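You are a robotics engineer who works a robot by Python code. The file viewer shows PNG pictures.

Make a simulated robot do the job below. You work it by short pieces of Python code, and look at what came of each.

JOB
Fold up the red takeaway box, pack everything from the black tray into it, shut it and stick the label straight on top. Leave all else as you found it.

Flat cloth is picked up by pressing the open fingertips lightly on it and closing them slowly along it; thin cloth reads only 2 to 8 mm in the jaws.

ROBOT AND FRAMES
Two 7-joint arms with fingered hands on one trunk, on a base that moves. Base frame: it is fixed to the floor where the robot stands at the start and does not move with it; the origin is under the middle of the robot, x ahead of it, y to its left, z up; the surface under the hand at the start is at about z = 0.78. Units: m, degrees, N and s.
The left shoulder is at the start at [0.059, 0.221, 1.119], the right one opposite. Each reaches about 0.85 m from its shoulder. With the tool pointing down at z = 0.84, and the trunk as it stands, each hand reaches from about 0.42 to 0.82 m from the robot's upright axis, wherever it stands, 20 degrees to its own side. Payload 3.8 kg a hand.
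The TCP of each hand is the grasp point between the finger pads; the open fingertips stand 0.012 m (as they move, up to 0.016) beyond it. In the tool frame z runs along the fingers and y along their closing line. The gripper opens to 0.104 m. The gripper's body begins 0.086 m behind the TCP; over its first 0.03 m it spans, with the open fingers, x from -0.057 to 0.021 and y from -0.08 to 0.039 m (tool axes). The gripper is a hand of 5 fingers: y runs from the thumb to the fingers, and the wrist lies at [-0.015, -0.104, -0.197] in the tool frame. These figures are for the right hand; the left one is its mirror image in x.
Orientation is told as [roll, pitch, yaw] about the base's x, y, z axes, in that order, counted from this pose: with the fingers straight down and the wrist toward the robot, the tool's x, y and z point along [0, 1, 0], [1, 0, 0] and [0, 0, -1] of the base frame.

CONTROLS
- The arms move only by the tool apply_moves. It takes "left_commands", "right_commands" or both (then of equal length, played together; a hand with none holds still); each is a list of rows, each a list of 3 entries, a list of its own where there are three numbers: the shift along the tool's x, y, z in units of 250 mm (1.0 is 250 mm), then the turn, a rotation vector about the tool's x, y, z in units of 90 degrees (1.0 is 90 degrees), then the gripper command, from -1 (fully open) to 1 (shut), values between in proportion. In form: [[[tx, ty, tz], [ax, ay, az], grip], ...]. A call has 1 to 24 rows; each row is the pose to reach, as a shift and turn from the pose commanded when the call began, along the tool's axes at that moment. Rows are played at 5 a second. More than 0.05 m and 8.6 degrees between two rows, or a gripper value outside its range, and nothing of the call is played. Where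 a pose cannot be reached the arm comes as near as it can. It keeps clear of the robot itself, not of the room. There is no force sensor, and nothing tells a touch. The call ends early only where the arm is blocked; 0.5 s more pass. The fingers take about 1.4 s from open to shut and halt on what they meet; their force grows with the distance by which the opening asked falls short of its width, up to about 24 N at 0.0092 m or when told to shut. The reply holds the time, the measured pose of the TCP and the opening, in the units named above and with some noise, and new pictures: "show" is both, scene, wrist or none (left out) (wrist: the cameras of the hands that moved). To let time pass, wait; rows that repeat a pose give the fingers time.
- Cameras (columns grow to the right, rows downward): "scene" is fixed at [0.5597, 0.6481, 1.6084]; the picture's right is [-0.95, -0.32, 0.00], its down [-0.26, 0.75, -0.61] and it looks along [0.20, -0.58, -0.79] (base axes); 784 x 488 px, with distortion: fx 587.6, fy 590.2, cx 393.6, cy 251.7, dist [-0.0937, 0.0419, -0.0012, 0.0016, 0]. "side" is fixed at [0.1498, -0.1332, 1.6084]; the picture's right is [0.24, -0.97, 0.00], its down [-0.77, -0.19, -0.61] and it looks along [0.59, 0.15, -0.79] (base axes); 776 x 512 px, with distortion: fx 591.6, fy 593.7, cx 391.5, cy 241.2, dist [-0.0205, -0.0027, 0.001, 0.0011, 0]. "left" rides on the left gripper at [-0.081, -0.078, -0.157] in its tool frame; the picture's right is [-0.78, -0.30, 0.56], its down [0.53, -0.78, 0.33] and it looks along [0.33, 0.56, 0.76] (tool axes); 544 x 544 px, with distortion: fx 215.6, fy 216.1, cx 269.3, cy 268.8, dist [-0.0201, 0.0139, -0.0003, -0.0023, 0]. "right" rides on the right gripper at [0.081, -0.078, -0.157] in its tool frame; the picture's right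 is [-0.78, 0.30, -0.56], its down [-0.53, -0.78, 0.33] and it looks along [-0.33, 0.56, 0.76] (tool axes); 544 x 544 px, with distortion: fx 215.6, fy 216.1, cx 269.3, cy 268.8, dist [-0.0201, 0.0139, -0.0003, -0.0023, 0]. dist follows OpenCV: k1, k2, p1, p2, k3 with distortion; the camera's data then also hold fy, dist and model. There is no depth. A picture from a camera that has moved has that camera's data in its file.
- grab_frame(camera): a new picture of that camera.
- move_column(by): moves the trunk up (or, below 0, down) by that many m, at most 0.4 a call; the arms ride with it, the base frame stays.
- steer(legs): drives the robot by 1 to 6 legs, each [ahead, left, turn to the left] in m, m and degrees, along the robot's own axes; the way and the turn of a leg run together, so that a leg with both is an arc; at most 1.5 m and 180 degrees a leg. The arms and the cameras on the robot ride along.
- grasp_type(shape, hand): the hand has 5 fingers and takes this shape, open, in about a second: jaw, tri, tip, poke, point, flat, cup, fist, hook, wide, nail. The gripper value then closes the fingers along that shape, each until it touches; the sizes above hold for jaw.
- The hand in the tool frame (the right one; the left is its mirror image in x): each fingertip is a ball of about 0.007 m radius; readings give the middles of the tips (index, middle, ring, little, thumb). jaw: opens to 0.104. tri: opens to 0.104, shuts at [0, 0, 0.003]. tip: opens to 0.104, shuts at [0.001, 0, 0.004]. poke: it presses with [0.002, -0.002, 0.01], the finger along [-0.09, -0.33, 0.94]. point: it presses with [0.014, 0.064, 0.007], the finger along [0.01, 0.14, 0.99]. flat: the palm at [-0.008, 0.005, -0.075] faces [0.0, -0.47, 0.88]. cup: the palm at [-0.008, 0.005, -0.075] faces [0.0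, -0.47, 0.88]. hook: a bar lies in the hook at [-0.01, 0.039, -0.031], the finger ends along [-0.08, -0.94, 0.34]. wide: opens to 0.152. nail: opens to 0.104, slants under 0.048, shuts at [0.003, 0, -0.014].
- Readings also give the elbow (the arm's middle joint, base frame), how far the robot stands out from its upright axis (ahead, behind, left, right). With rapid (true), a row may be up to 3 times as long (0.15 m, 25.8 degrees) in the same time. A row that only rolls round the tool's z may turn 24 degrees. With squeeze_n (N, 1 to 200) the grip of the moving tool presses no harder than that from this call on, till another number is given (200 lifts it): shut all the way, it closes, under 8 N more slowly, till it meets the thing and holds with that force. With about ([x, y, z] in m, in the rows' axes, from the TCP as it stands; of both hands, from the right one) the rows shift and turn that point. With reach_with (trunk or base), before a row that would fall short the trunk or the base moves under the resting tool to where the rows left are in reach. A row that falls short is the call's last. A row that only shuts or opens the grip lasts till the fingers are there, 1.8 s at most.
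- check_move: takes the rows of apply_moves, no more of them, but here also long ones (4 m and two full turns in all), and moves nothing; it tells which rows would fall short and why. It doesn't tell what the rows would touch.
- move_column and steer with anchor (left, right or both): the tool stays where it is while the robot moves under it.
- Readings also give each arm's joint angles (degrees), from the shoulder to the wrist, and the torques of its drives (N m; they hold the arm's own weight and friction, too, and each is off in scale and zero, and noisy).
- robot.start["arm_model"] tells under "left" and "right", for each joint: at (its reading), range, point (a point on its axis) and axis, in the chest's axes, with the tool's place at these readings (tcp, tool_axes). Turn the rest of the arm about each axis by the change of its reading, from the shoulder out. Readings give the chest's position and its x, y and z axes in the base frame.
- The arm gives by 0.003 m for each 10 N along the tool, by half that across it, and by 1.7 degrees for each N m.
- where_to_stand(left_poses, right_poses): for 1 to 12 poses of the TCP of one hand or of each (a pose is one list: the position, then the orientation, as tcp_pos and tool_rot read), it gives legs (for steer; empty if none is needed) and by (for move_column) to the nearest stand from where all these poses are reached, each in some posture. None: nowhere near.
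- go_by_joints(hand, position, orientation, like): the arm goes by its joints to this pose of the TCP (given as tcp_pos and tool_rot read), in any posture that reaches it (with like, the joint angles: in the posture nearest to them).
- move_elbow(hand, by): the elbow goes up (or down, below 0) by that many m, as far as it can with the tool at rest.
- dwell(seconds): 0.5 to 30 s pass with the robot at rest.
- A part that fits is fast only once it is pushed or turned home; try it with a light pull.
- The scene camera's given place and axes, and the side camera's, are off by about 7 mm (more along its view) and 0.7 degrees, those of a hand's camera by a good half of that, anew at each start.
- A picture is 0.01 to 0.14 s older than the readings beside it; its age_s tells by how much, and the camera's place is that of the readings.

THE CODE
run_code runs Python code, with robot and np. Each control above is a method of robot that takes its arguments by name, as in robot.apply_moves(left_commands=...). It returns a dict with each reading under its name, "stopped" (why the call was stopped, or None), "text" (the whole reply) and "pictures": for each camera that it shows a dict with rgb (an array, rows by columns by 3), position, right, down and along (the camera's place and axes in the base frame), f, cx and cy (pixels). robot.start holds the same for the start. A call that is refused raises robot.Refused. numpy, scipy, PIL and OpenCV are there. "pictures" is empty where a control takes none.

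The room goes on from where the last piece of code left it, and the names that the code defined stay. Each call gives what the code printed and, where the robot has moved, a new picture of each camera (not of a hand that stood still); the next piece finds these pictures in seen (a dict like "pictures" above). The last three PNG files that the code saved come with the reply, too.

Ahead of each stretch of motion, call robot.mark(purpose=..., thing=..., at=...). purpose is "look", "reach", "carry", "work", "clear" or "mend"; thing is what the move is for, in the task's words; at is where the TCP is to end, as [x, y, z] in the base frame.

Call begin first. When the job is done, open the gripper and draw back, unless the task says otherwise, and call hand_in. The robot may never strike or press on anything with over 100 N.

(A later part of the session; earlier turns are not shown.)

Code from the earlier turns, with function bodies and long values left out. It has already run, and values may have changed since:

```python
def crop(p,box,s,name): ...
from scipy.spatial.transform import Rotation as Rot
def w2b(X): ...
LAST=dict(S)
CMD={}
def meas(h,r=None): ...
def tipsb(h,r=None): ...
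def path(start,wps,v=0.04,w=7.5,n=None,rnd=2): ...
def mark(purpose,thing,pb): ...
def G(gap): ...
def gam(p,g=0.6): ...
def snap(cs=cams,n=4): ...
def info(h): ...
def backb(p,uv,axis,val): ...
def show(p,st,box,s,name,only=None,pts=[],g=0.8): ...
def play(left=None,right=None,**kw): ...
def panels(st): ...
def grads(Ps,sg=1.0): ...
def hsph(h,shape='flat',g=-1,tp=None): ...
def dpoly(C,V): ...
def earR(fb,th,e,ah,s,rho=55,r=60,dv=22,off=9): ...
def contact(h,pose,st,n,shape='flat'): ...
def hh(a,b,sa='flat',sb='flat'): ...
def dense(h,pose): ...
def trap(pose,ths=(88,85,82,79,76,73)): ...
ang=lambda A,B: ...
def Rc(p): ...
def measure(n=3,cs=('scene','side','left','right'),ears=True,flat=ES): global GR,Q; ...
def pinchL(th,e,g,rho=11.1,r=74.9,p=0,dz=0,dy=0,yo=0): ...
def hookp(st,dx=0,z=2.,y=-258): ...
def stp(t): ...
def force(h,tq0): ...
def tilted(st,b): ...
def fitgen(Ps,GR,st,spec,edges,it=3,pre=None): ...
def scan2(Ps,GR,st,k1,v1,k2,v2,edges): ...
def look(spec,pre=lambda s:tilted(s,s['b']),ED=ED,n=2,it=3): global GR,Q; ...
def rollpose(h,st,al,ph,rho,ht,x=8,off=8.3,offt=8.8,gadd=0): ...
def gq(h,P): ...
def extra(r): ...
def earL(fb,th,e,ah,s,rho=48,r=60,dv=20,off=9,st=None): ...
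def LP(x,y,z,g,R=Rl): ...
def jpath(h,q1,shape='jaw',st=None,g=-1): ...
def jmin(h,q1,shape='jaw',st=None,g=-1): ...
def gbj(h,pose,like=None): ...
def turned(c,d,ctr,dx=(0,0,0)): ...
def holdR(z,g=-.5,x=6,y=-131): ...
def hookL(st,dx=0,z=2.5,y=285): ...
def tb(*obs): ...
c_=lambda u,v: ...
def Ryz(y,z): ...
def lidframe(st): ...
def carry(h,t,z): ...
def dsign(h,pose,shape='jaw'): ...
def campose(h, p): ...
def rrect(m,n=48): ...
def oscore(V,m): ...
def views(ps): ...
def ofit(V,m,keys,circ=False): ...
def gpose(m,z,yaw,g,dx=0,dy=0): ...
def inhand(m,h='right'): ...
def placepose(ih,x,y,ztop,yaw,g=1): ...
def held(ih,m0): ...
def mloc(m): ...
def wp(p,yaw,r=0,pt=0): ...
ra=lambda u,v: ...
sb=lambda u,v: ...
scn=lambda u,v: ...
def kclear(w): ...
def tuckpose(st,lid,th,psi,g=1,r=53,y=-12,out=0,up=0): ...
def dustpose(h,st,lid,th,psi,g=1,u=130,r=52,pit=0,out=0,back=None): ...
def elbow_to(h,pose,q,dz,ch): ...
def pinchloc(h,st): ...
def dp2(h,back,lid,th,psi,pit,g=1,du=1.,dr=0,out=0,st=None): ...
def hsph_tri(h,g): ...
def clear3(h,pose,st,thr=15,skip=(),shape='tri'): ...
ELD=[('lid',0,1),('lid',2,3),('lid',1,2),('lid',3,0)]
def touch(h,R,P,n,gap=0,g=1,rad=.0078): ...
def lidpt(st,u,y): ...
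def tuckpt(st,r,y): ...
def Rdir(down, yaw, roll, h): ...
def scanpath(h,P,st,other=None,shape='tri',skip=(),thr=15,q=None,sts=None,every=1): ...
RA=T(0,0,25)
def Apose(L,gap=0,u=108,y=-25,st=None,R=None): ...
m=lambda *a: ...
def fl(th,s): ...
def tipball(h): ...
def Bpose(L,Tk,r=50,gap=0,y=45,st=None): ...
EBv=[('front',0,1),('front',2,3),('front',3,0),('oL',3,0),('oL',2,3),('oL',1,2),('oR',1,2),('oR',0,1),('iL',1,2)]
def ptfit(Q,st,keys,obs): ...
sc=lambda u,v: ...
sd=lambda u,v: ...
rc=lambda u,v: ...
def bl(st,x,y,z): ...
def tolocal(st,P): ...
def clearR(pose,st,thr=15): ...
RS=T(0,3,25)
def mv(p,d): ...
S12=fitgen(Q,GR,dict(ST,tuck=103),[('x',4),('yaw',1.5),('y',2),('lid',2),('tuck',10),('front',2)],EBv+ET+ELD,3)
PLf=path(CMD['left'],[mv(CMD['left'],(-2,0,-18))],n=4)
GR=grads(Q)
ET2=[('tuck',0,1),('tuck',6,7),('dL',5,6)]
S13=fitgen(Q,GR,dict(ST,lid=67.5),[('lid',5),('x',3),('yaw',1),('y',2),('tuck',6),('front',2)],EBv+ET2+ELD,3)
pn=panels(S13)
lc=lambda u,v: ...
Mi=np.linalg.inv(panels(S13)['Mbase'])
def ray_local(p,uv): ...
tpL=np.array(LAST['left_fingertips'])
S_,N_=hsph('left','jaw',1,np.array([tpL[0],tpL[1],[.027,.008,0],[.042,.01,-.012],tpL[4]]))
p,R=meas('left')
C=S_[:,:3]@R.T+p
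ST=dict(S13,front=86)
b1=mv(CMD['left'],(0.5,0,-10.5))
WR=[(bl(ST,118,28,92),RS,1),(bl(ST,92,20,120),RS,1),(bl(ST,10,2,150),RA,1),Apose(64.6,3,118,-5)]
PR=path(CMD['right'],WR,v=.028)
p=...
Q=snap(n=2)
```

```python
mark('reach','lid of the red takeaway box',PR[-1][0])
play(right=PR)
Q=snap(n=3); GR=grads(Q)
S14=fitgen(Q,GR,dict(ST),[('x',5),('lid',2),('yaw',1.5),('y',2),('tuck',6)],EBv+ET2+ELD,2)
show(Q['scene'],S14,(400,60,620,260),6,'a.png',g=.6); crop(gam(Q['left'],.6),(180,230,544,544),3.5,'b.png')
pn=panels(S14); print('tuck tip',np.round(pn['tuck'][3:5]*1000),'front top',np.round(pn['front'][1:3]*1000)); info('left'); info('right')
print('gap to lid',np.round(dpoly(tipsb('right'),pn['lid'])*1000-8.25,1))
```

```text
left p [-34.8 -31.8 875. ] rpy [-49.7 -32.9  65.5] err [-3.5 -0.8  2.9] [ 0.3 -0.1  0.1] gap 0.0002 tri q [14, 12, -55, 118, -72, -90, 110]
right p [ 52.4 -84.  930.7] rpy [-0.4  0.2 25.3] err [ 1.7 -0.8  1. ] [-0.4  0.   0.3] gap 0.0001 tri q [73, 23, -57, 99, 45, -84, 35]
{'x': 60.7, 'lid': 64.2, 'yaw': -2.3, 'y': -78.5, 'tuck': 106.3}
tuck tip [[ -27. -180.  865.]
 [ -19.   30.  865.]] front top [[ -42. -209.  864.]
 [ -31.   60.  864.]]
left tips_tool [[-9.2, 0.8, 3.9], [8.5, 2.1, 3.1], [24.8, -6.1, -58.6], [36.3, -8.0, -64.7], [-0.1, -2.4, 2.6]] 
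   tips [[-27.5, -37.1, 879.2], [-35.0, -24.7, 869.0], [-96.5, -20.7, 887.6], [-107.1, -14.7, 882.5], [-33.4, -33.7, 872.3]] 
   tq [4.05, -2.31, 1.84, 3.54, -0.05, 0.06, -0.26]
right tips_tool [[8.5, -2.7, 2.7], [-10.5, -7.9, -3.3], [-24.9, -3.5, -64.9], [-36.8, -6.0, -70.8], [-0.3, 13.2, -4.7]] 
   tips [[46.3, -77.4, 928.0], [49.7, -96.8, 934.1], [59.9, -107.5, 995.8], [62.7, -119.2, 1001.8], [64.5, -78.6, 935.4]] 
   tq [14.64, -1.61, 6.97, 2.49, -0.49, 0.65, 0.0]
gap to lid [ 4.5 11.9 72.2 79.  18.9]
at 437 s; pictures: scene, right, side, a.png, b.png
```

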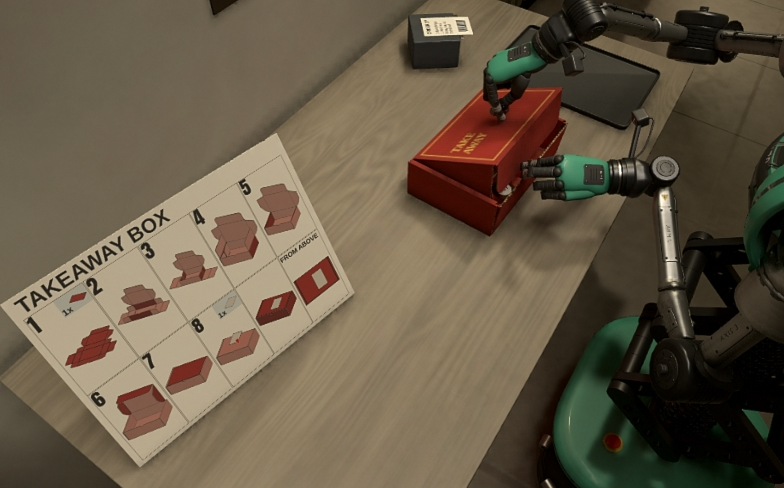

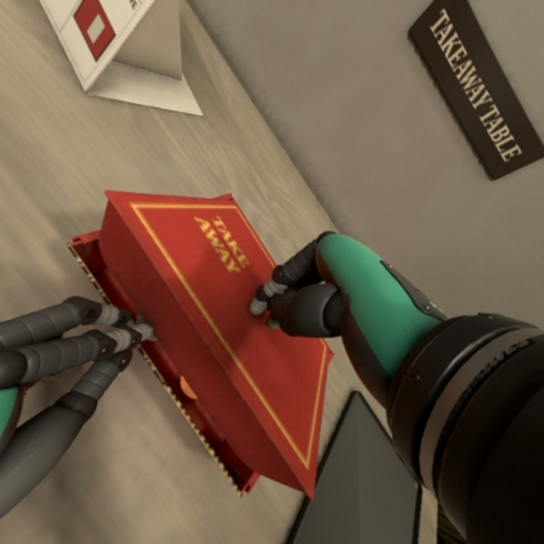

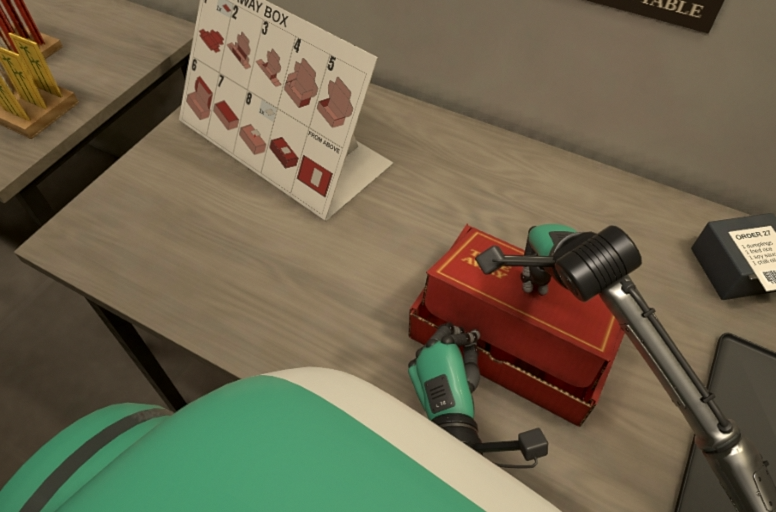

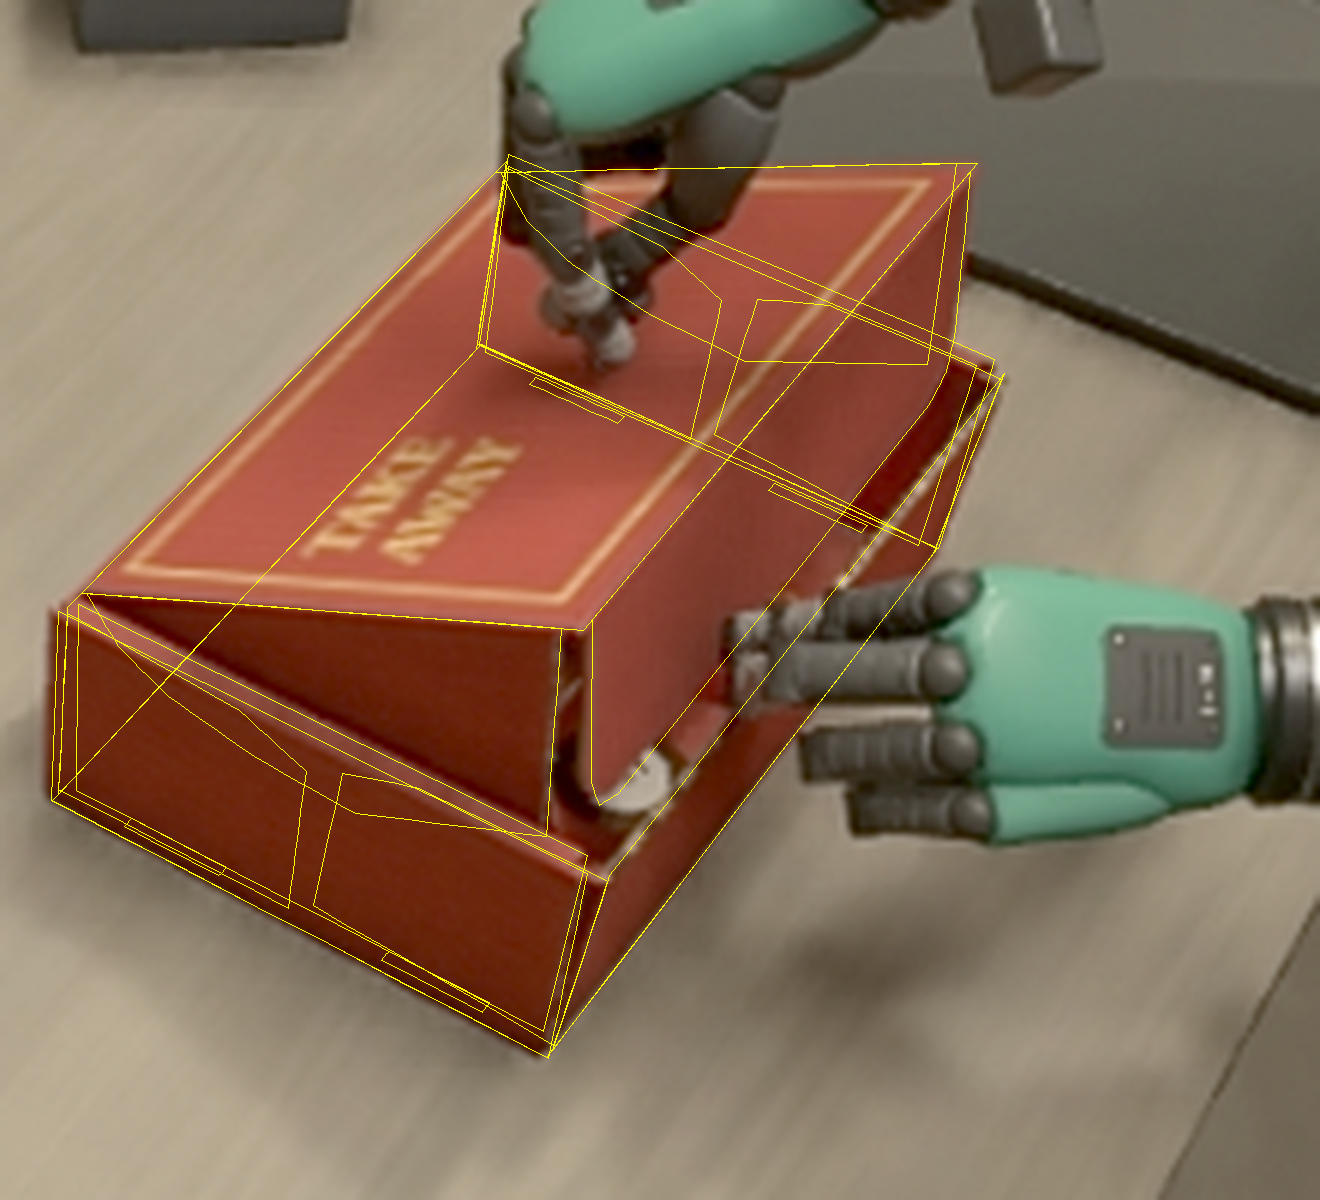

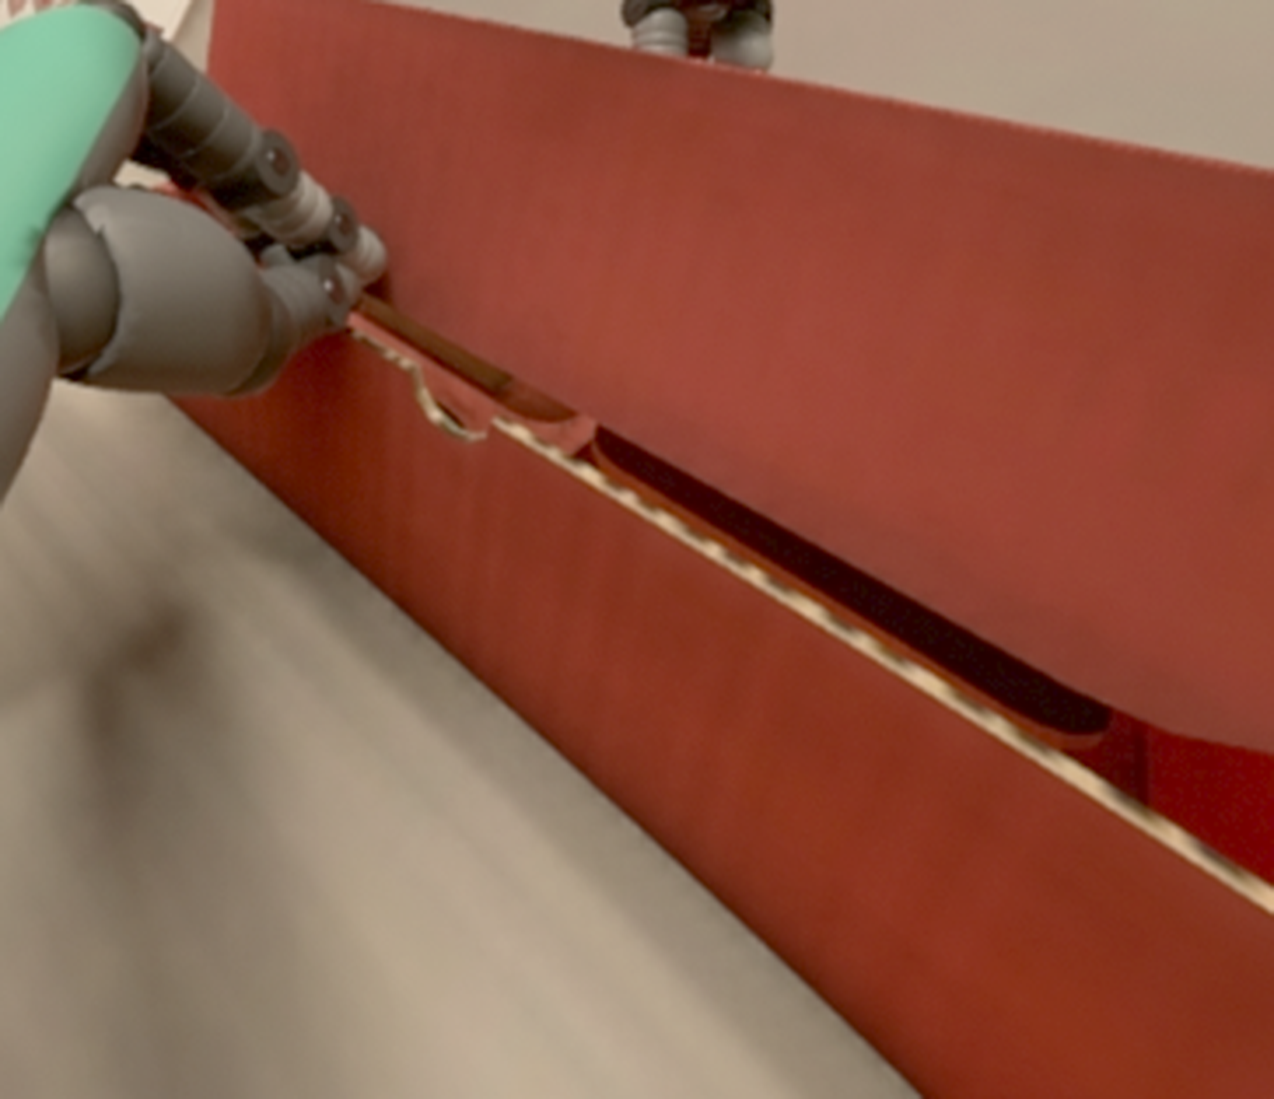

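```python
ST=dict(S14,x=61.1,yaw=-2.7)
def tipball(h):
    sg=-1 if h=='left' else 1
    return np.array([[sg*6,10,4],[-sg*10,10,4],[0,-10,3]])/1000
g6=G(.006)
def Ap(L,gap=1,u=120,y=-5): p=Apose(L,gap,u,y); return (p[0],p[1],g6)
PA=[Ap(64.5,3),Ap(65.5),Ap(67),Ap(68.5),Ap(70),Ap(71.5),Ap(72.5),Ap(73.5),Ap(74.5),Ap(75)]
b=CMD['left']; PLf=[b]*6+[mv(b,(-5,0,6)),mv(b,(-14,0,12)),(mv(b,(-26,2,22))[0],b[1],g6),(mv(b,(-32,6,36))[0],b[1],g6)]
print(np.round(CMD['right'][0]*1000),[np.round(p[0]*1000).tolist() for p in PA],[hh(l,r,'jaw','jaw') for l,r in zip(PLf,PA)])
mark('work','lid of the red takeaway box',PA[-1][0])
play(PLf,PA)
Q=snap(n=3); GR=grads(Q)
S15=fitgen(Q,GR,dict(ST,lid=74,tuck=95),[('lid',4),('x',4),('yaw',1.5),('y',2),('tuck',8),('front',5)],EBv+ET2+ELD,2)
show(Q['scene'],S15,(400,60,620,260),6,'a.png',g=.6); crop(gam(Q['left'],.6),(180,230,544,544),3.5,'b.png'); crop(gam(Q['side'],.6),(380,200,660,450),4.5,'c.png')
info('right')
```

```text
[ 51. -83. 930.] [[46.0, -83.0, 934.0], [44.0, -83.0, 930.0], [42.0, -83.0, 927.0], [41.0, -83.0, 924.0], [39.0, -83.0, 921.0], [38.0, -83.0, 918.0], [37.0, -83.0, 916.0], [36.0, -83.0, 914.0], [35.0, -83.0, 911.0], [35.0, -83.0, 910.0]] [84, 81, 78, 76, 73, 71, 70, 73, 80, 83]
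left p [-63.8 -25.2 910.3] rpy [-49.3 -32.8  65.5] err [-0.5 -0.1  2.2] [0.3 0.2 0.3] gap 0.0045 tri q [12, 13, -57, 127, -75, -93, 104]
right p [ 36.9 -82.5 912.6] rpy [-0.2 -0.1 25.2] err [2.4 0.1 2.3] [-0.1 -0.2  0.2] gap 0.0014 tri q [70, 24, -58, 103, 42, -83, 38]
{'lid': 72.0, 'x': 60.4, 'yaw': -2.8, 'y': -78.7, 'tuck': 97.0, 'front': 84.8}
right tips_tool [[7.6, 0.6, 1.0], [-10.3, -5.1, -4.1], [-24.6, -7.5, -55.1], [-35.7, -8.1, -62.4], [0.2, 11.1, -4.5]] 
   tips [[34.2, -75.4, 911.6], [36.7, -94.0, 916.7], [40.4, -107.8, 967.8], [44.6, -118.1, 975.1], [46.9, -77.6, 917.1]] 
   tq [11.4, -0.7, 5.33, 2.36, -0.17, 0.06, -0.03]
at 440 s; pictures: scene, right, left, side, a.png, b.png, c.png
```

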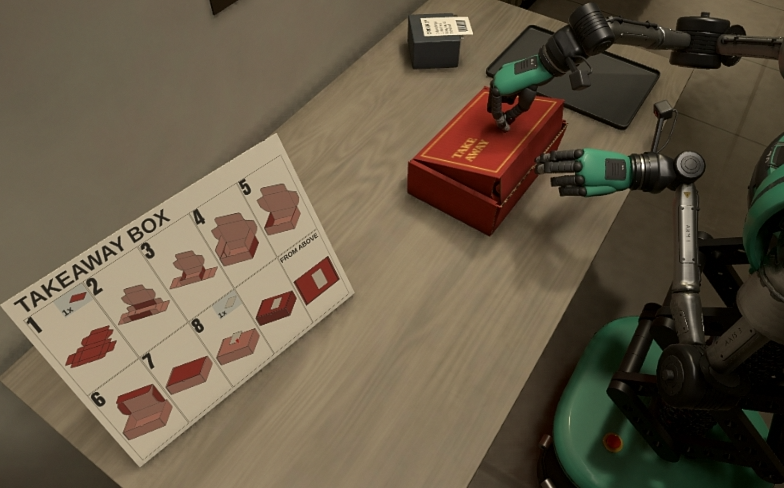

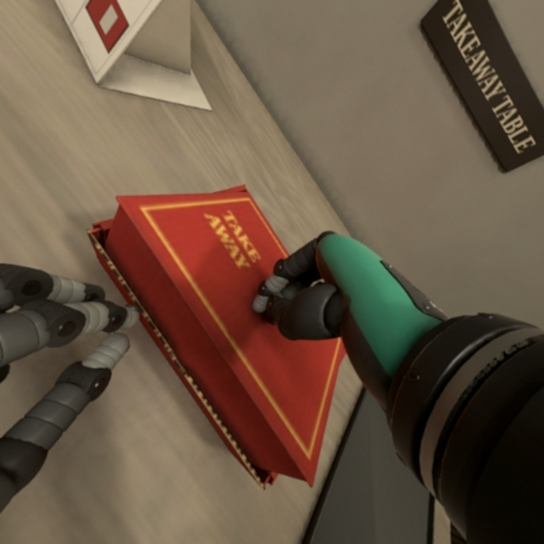

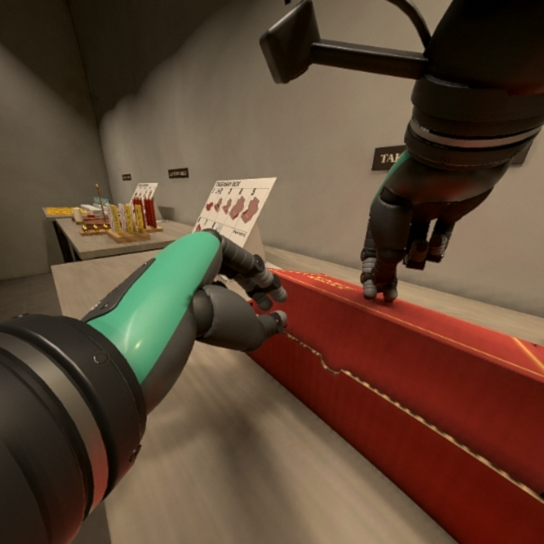

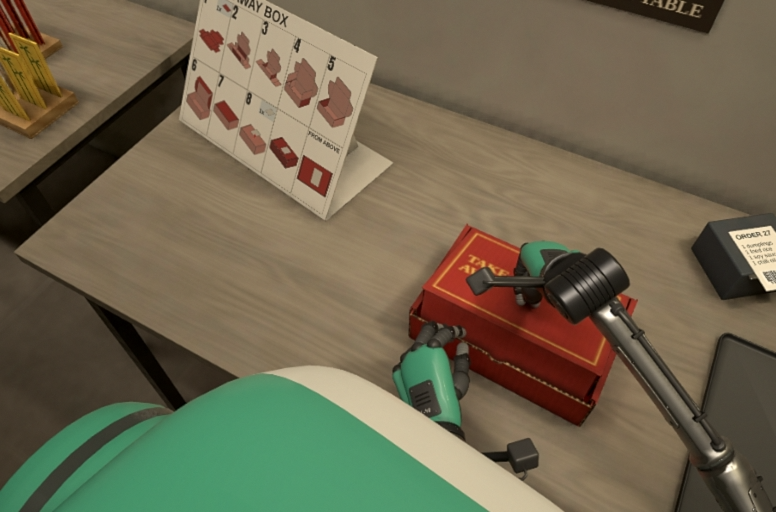

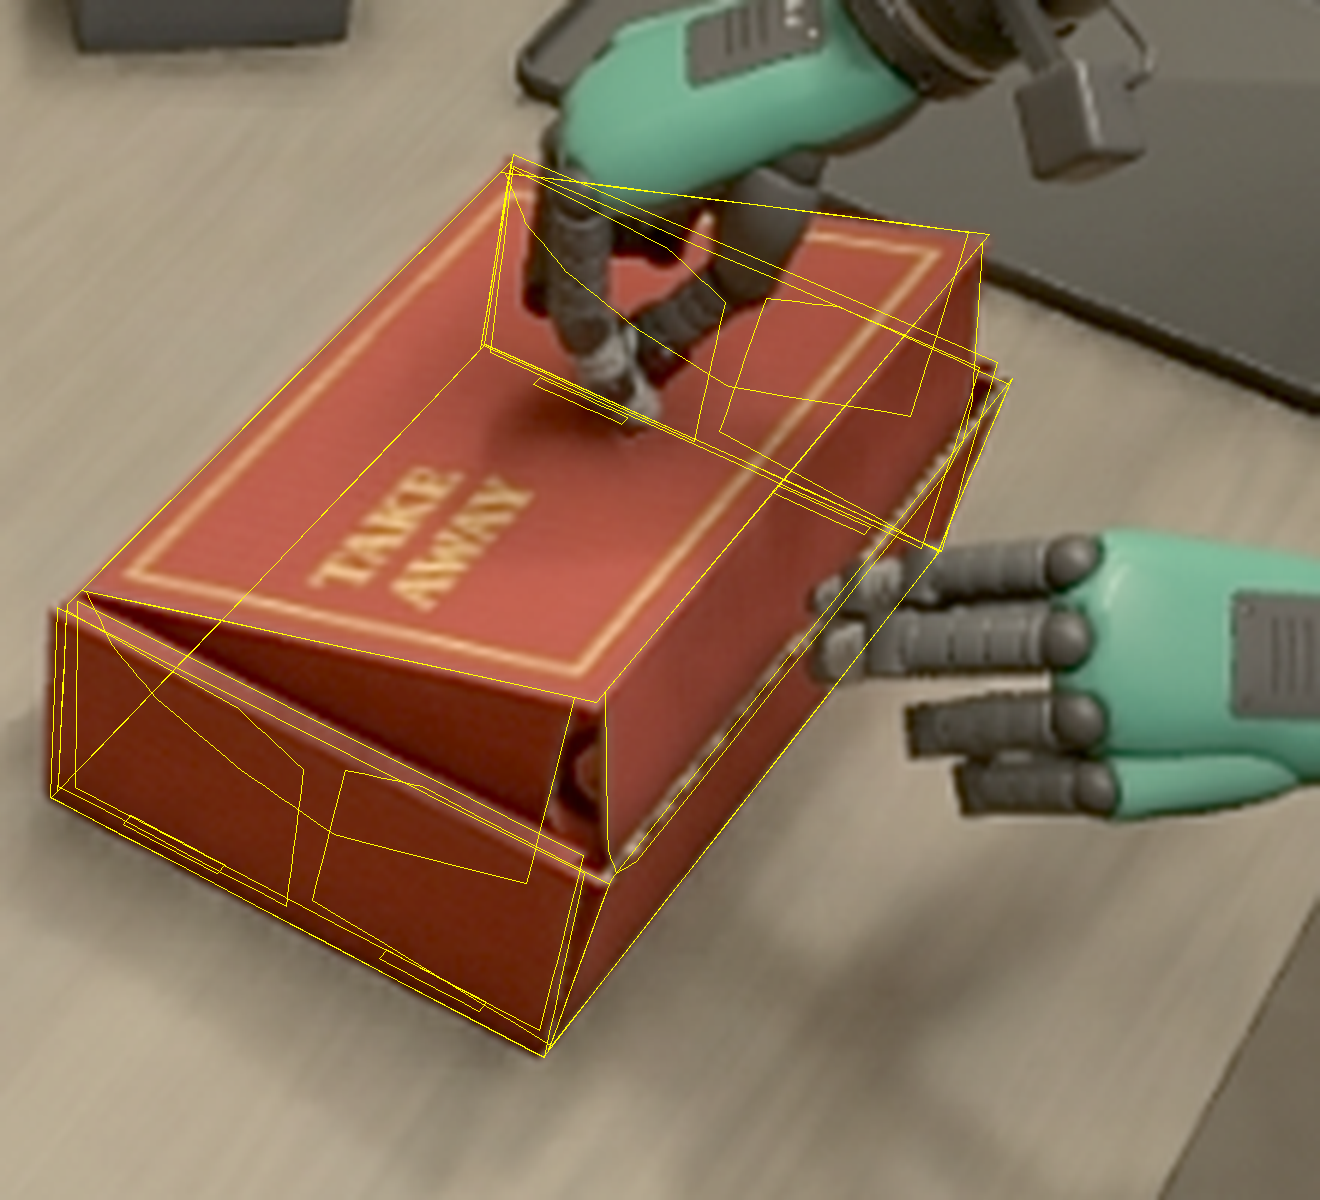

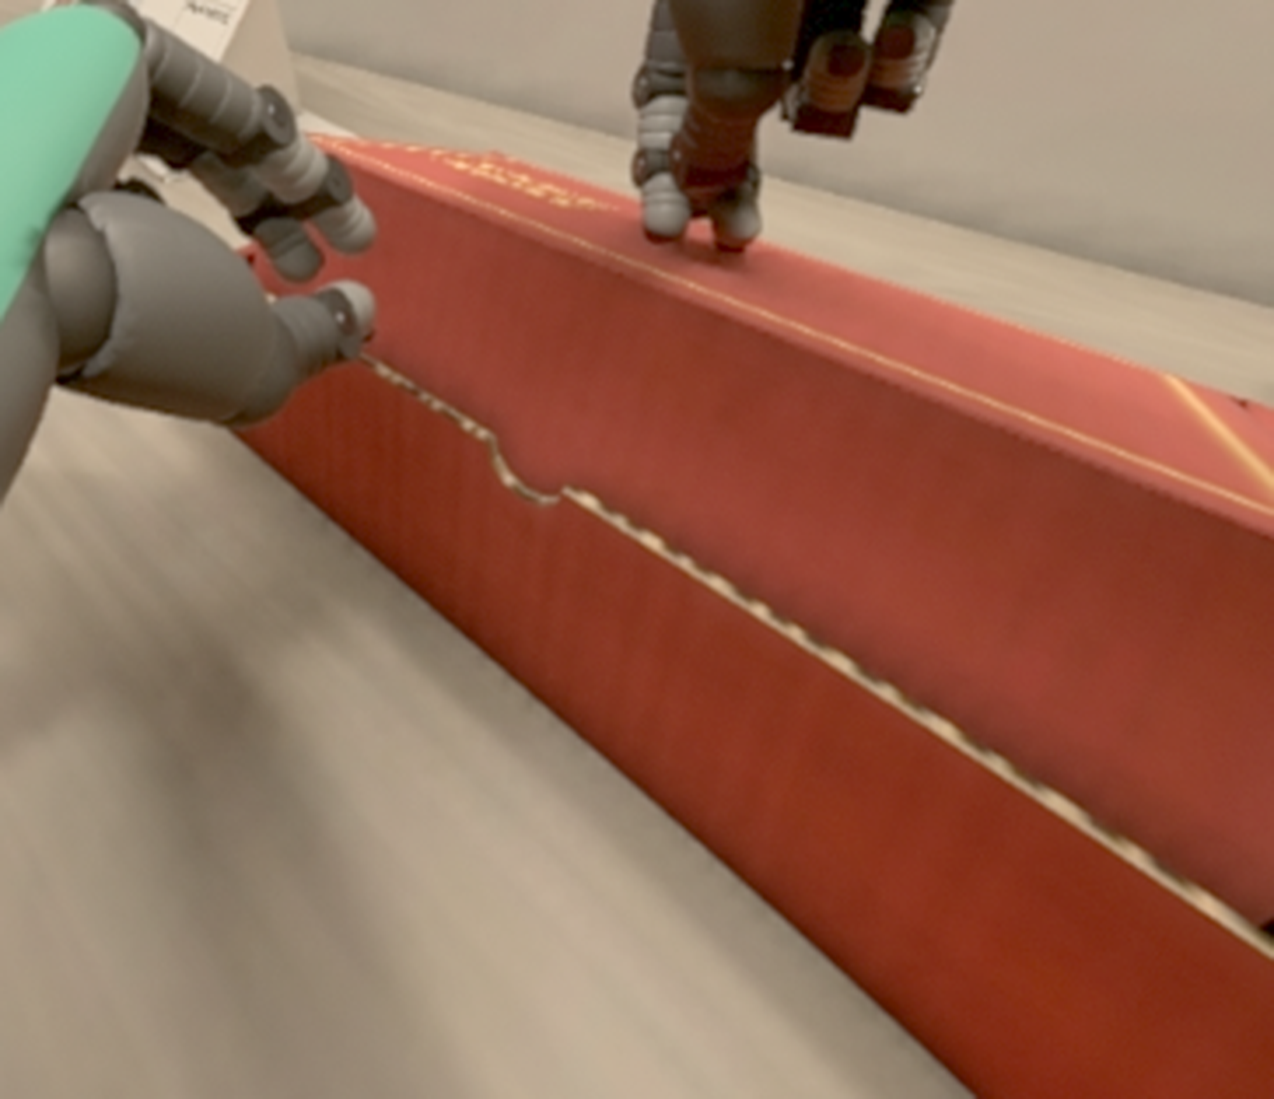

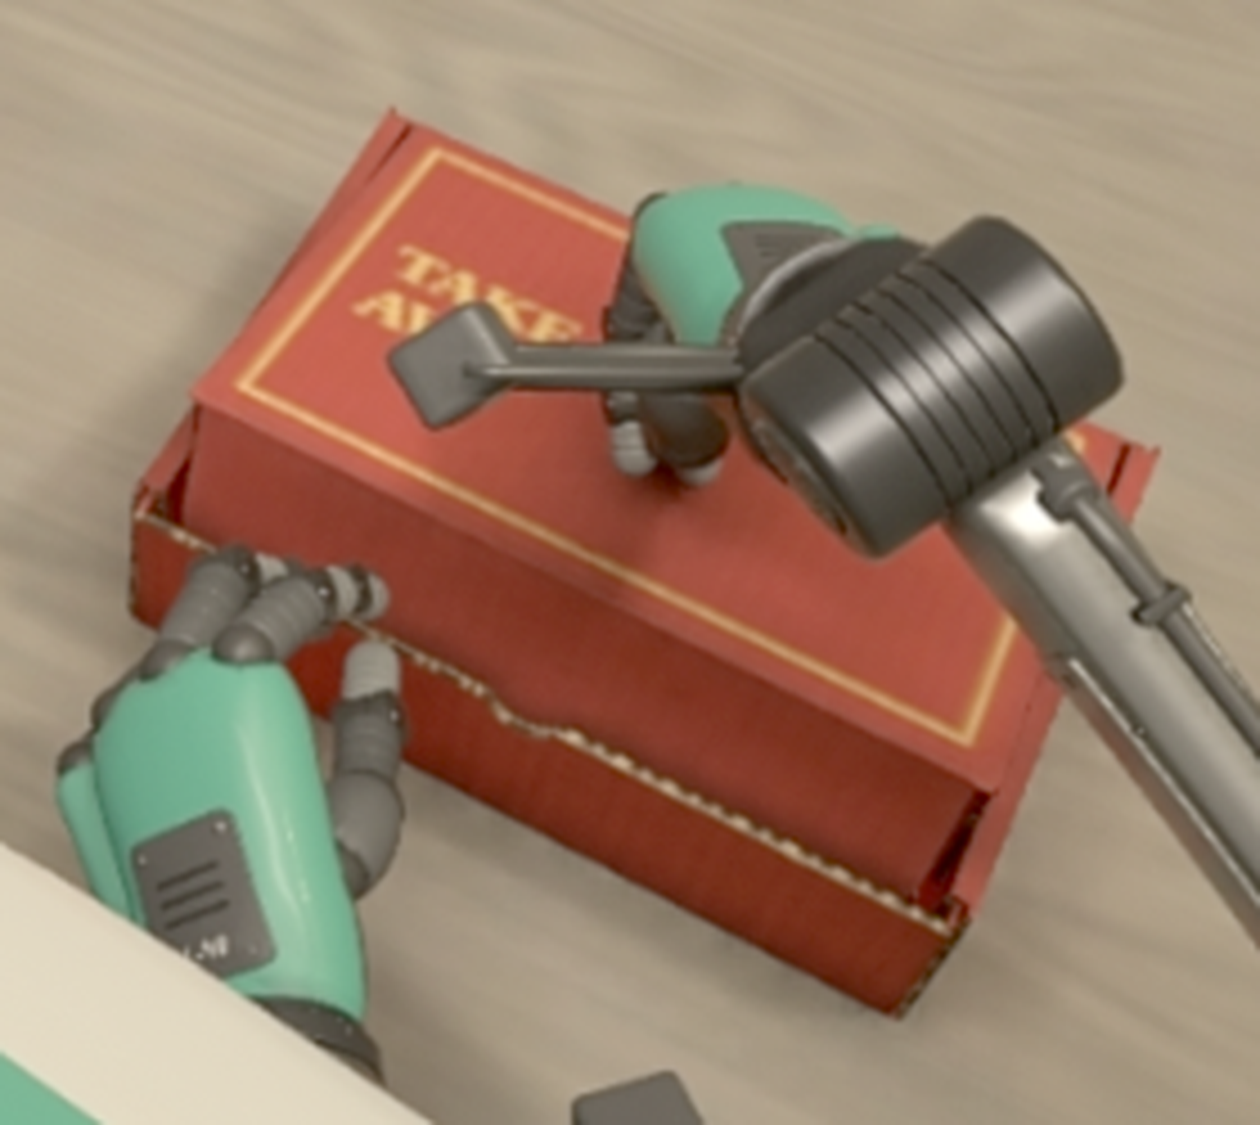

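```python
ST=dict(S15,x=61,front=85.5)
o,eu,ey,en=lidframe(ST); a0=CMD['right']
def Arot(L): 
    ip=a0[0]+a0[1]@np.array([.0076,.0006,.001]); Rr_=Rot.from_rotvec(-ey*np.radians(L-72)).as_matrix()
    return (a0[0]+(o+Rr_@(ip-o)-ip),a0[1],a0[2])
PA=[Arot(l) for l in (74.5,77,79.5,82,84,85.5)]
print([np.round(p[0]*1000).tolist() for p in PA],[hh(CMD['left'],r,'jaw','jaw') for r in PA])
mark('work','lid of the red takeaway box',Arot(90.5)[0])
play(right=PA)
Q=snap(n=3); GR=grads(Q)
S16=fitgen(Q,GR,dict(ST,lid=85,tuck=92),[('lid',4),('x',3),('yaw',1),('y',2),('front',4)],EBv+ELD,2)
show(Q['scene'],S16,(400,60,620,260),6,'a.png',g=.6); crop(gam(Q['left'],.6),(180,230,544,544),3.5,'b.png'); crop(gam(Q['side'],.6),(380,200,660,450),4.5,'c.png')
info('right')
```

```text
[[33.0, -83.0, 905.0], [31.0, -82.0, 900.0], [30.0, -82.0, 894.0], [29.0, -82.0, 889.0], [28.0, -82.0, 884.0], [27.0, -82.0, 881.0]] [81, 75, 70, 65, 61, 58]
left p [-63.7 -25.3 910.3] rpy [-49.5 -32.7  65.7] err [-0.4 -0.2  2.2] [0.1 0.1 0.4] gap 0.0062 tri q [12, 13, -57, 127, -75, -93, 104]
right p [ 30.7 -81.2 881.8] rpy [-0.2 -0.1 25.2] err [3.3 1.1 0.6] [-0.1 -0.2  0.2] gap 0.0014 tri q [66, 25, -60, 104, 39, -81, 38]
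{'lid': 86.0, 'x': 61.0, 'yaw': -2.7, 'y': -78.7, 'front': 85.2}
right tips_tool [[7.6, 0.6, 1.0], [-10.3, -5.1, -4.1], [-24.6, -7.5, -55.1], [-35.7, -8.1, -62.4], [0.2, 11.1, -4.5]] 
   tips [[28.0, -74.1, 880.8], [30.5, -92.7, 885.9], [34.2, -106.5, 937.0], [38.4, -116.8, 944.3], [40.7, -76.3, 886.3]] 
   tq [11.79, -0.5, 5.77, 2.45, -0.27, 0.19, -0.02]
at 442 s; pictures: scene, right, side, a.png, b.png, c.png
```

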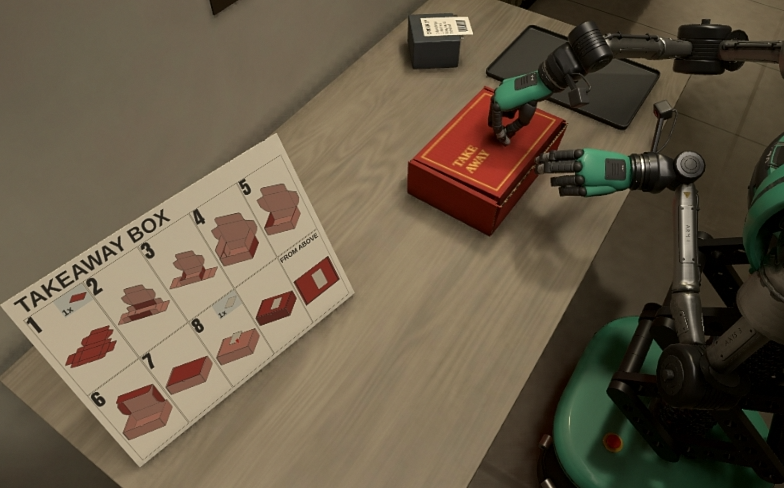

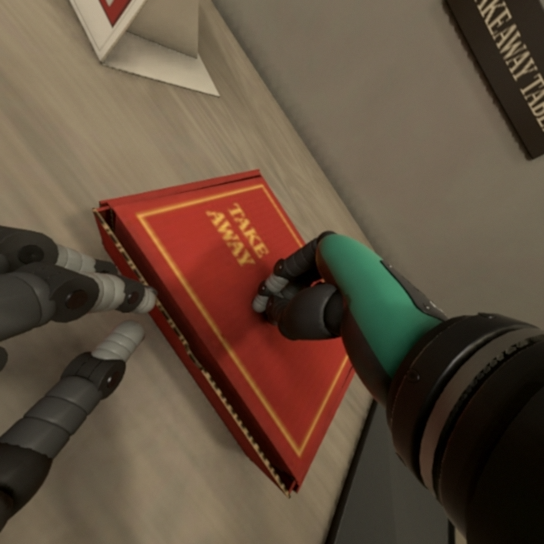

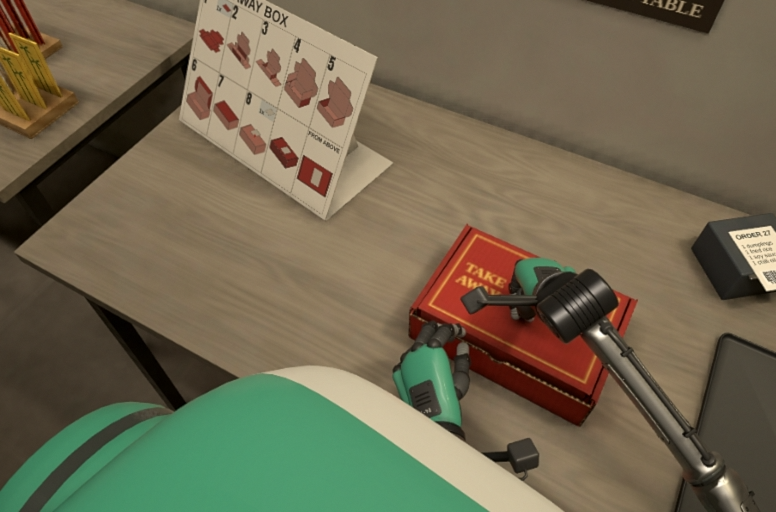

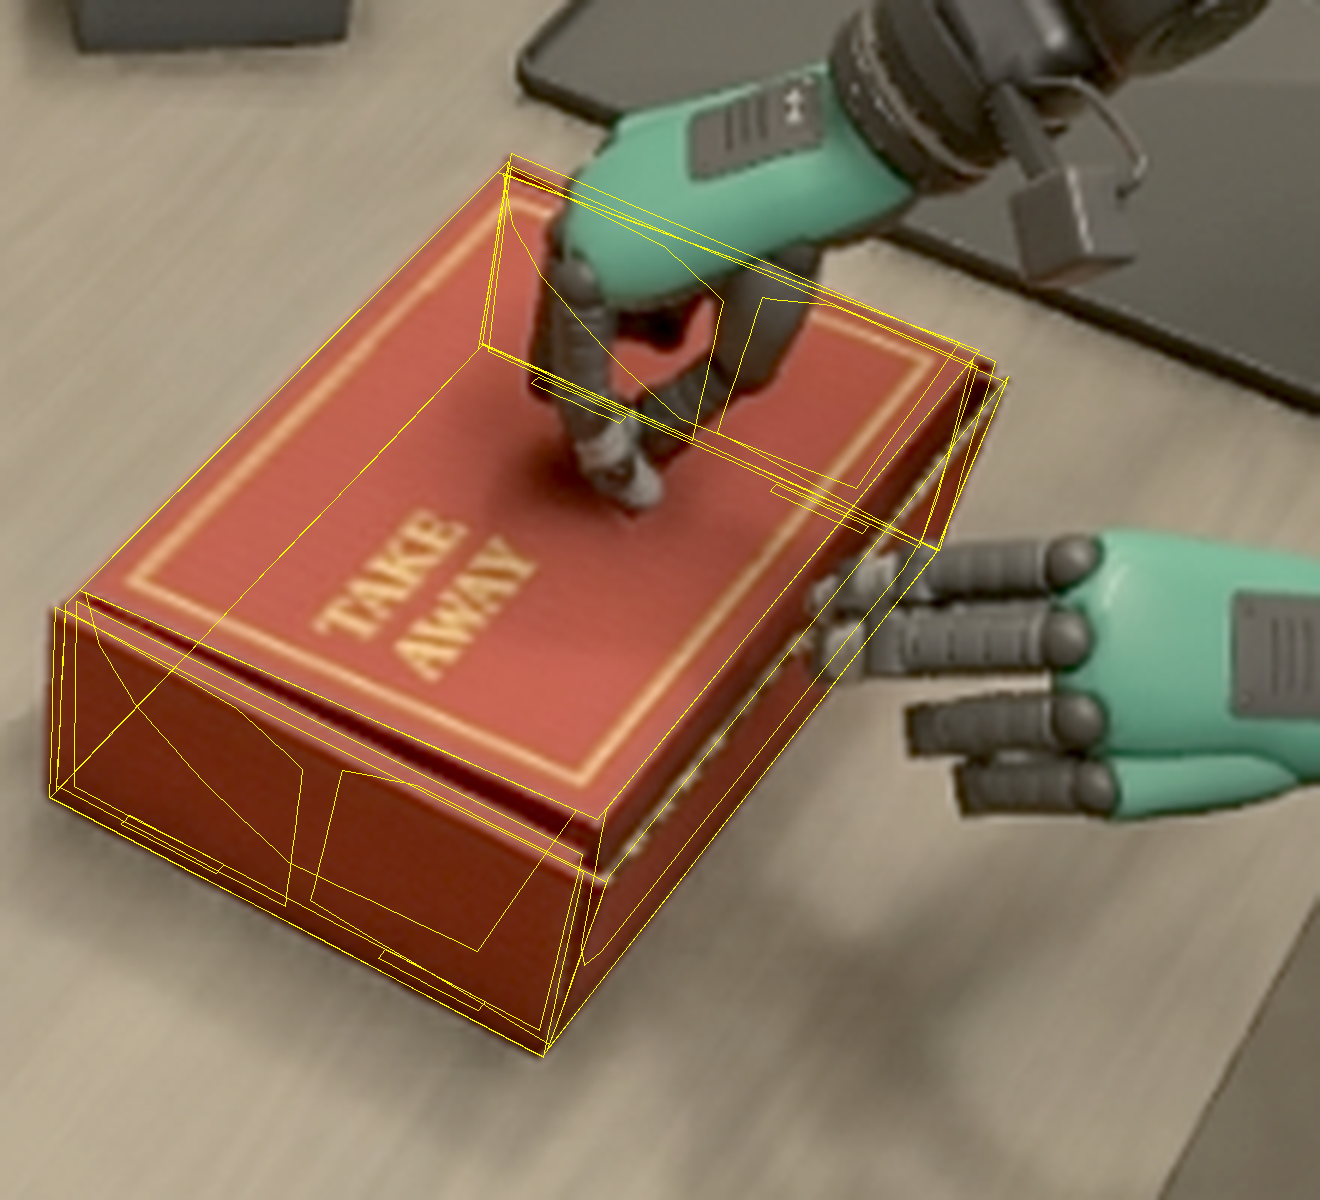

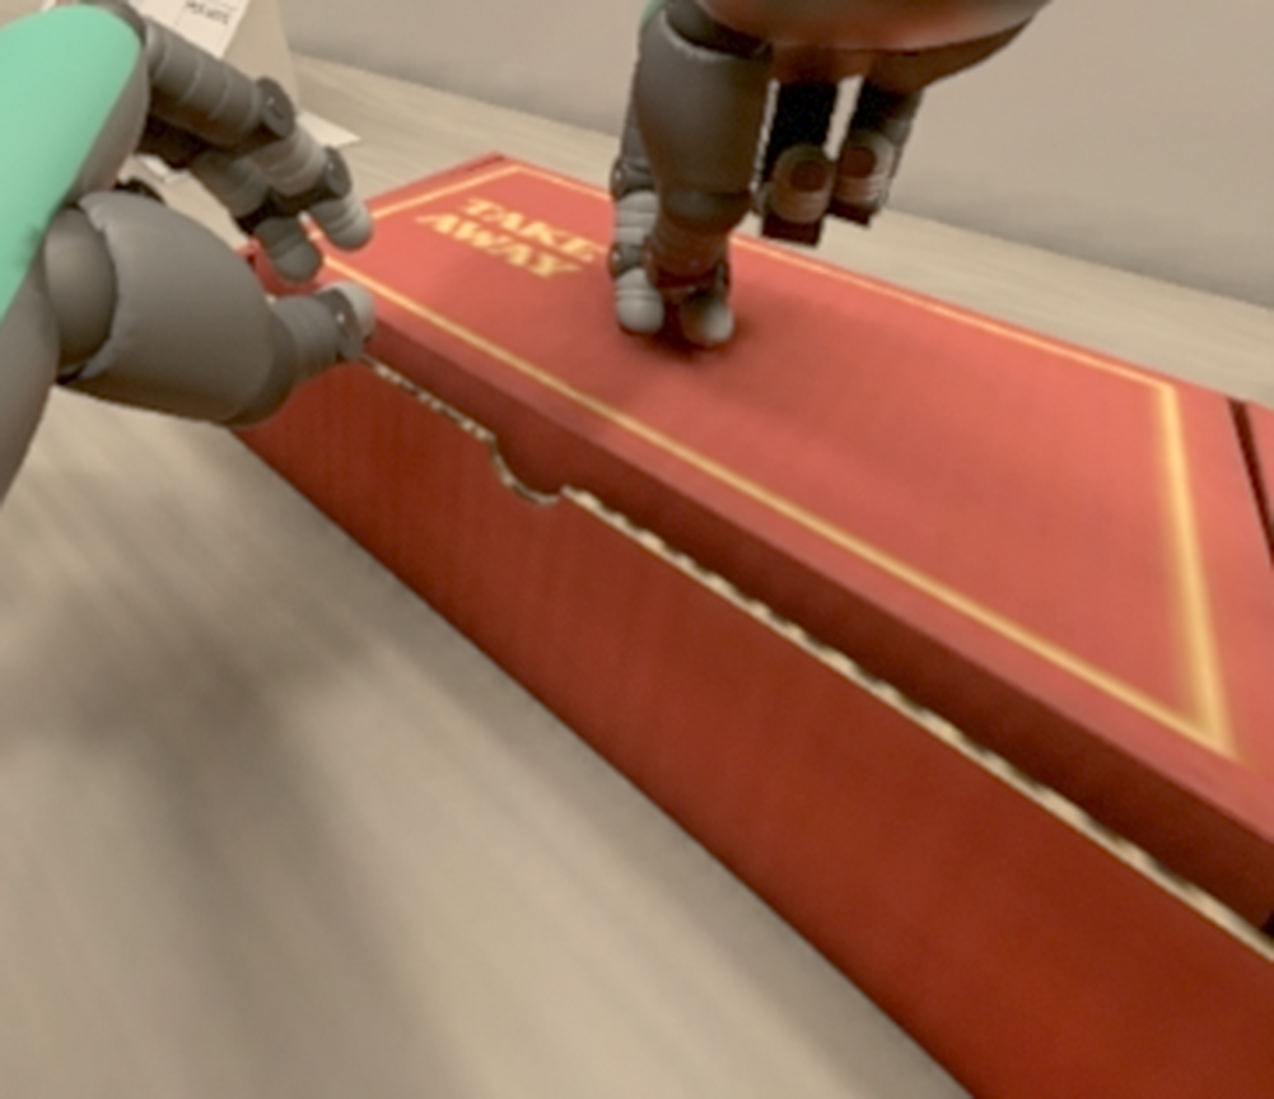

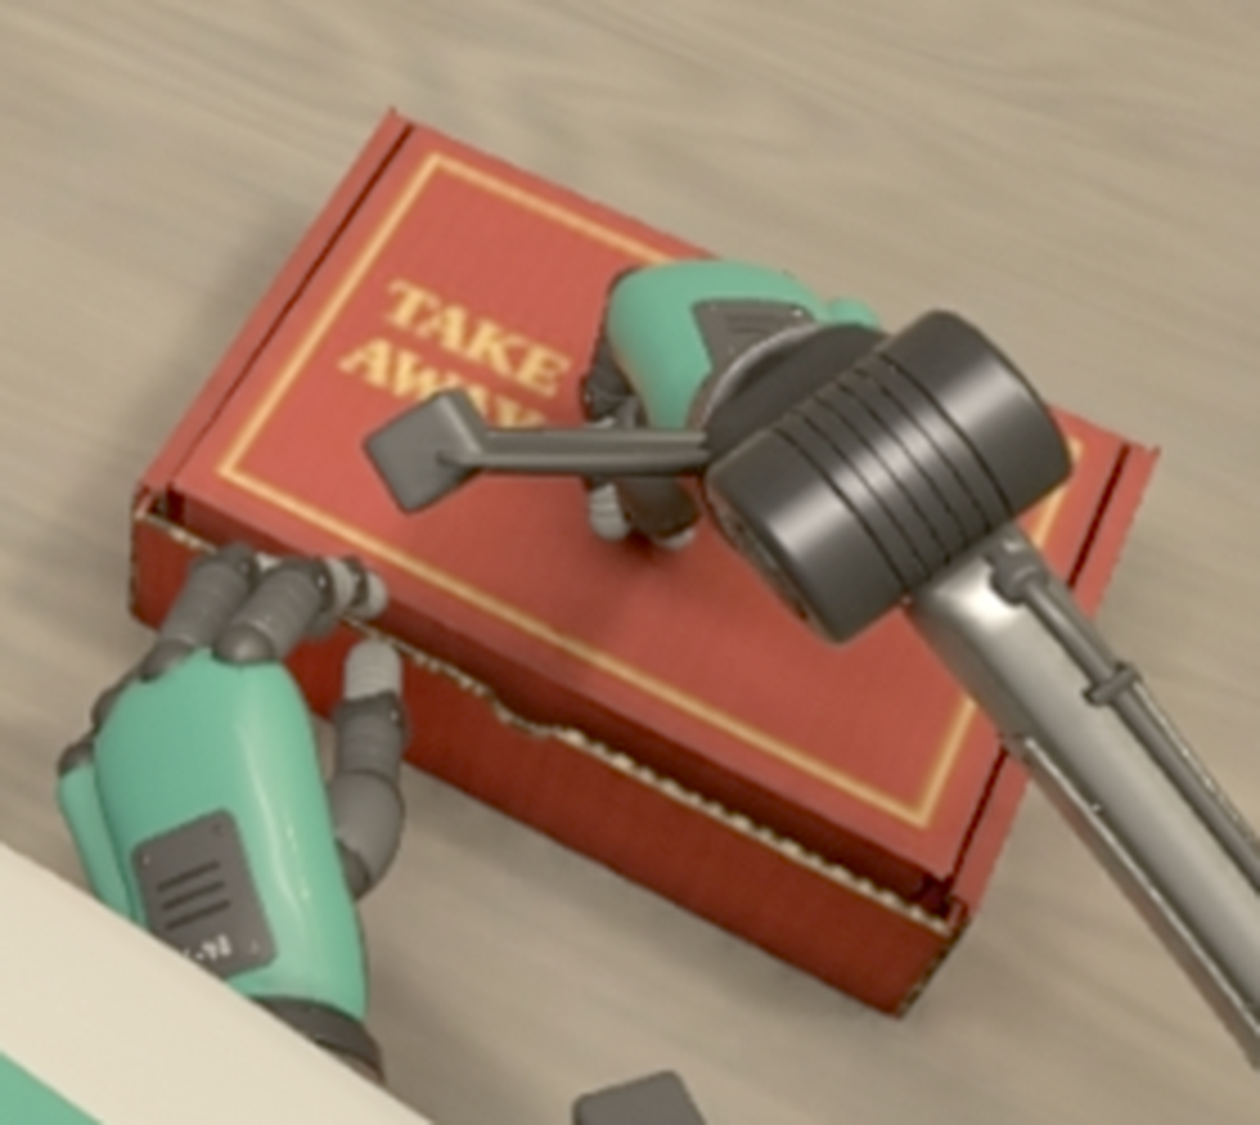

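```python
PA=[Arot(l) for l in (87.5,89.3,90.6)]
play(right=PA)
Q=snap(n=3); GR=grads(Q)
S17=fitgen(Q,GR,dict(S16,lid=90.5,tuck=90),[('lid',2),('x',2),('yaw',.7),('y',1.5),('front',2)],EBv+ELD,2)
show(Q['scene'],S17,(400,60,620,260),6,'a.png',g=.6); crop(gam(Q['left'],.6),(180,230,544,544),3.5,'b.png'); crop(gam(Q['side'],.6),(380,200,660,450),4.5,'c.png')
info('right'); print('gap to lid',np.round(dpoly(tipsb('right'),panels(S17)['lid'])*1000-8.25,1))
```

```text
left p [-63.8 -25.5 910.4] rpy [-49.5 -32.7  65.7] err [-0.4 -0.4  2.3] [0.1 0.1 0.4] gap 0.0062 tri q [12, 13, -57, 127, -75, -93, 104]
right p [ 28.3 -82.  872.3] rpy [-0.3  0.  25.2] err [1.8 0.2 2.4] [-0.3 -0.1  0.2] gap 0.0014 tri q [66, 26, -60, 104, 38, -80, 39]
{'lid': 91.2, 'x': 61.3, 'yaw': -2.9, 'y': -79.5, 'front': 85.2}
right tips_tool [[7.6, 0.6, 1.0], [-10.3, -5.1, -4.1], [-24.6, -7.5, -55.1], [-35.7, -8.1, -62.4], [0.2, 11.1, -4.5]] 
   tips [[25.6, -74.9, 871.3], [28.1, -93.5, 876.5], [31.9, -107.2, 927.5], [36.1, -117.5, 934.9], [38.3, -77.1, 876.8]] 
   tq [10.18, -0.57, 4.47, 2.74, 0.07, 0.1, 0.02]
gap to lid [ 2.2  7.3 58.2 65.4  7.3]
at 442 s; pictures: scene, right, side, a.png, b.png, c.png
```

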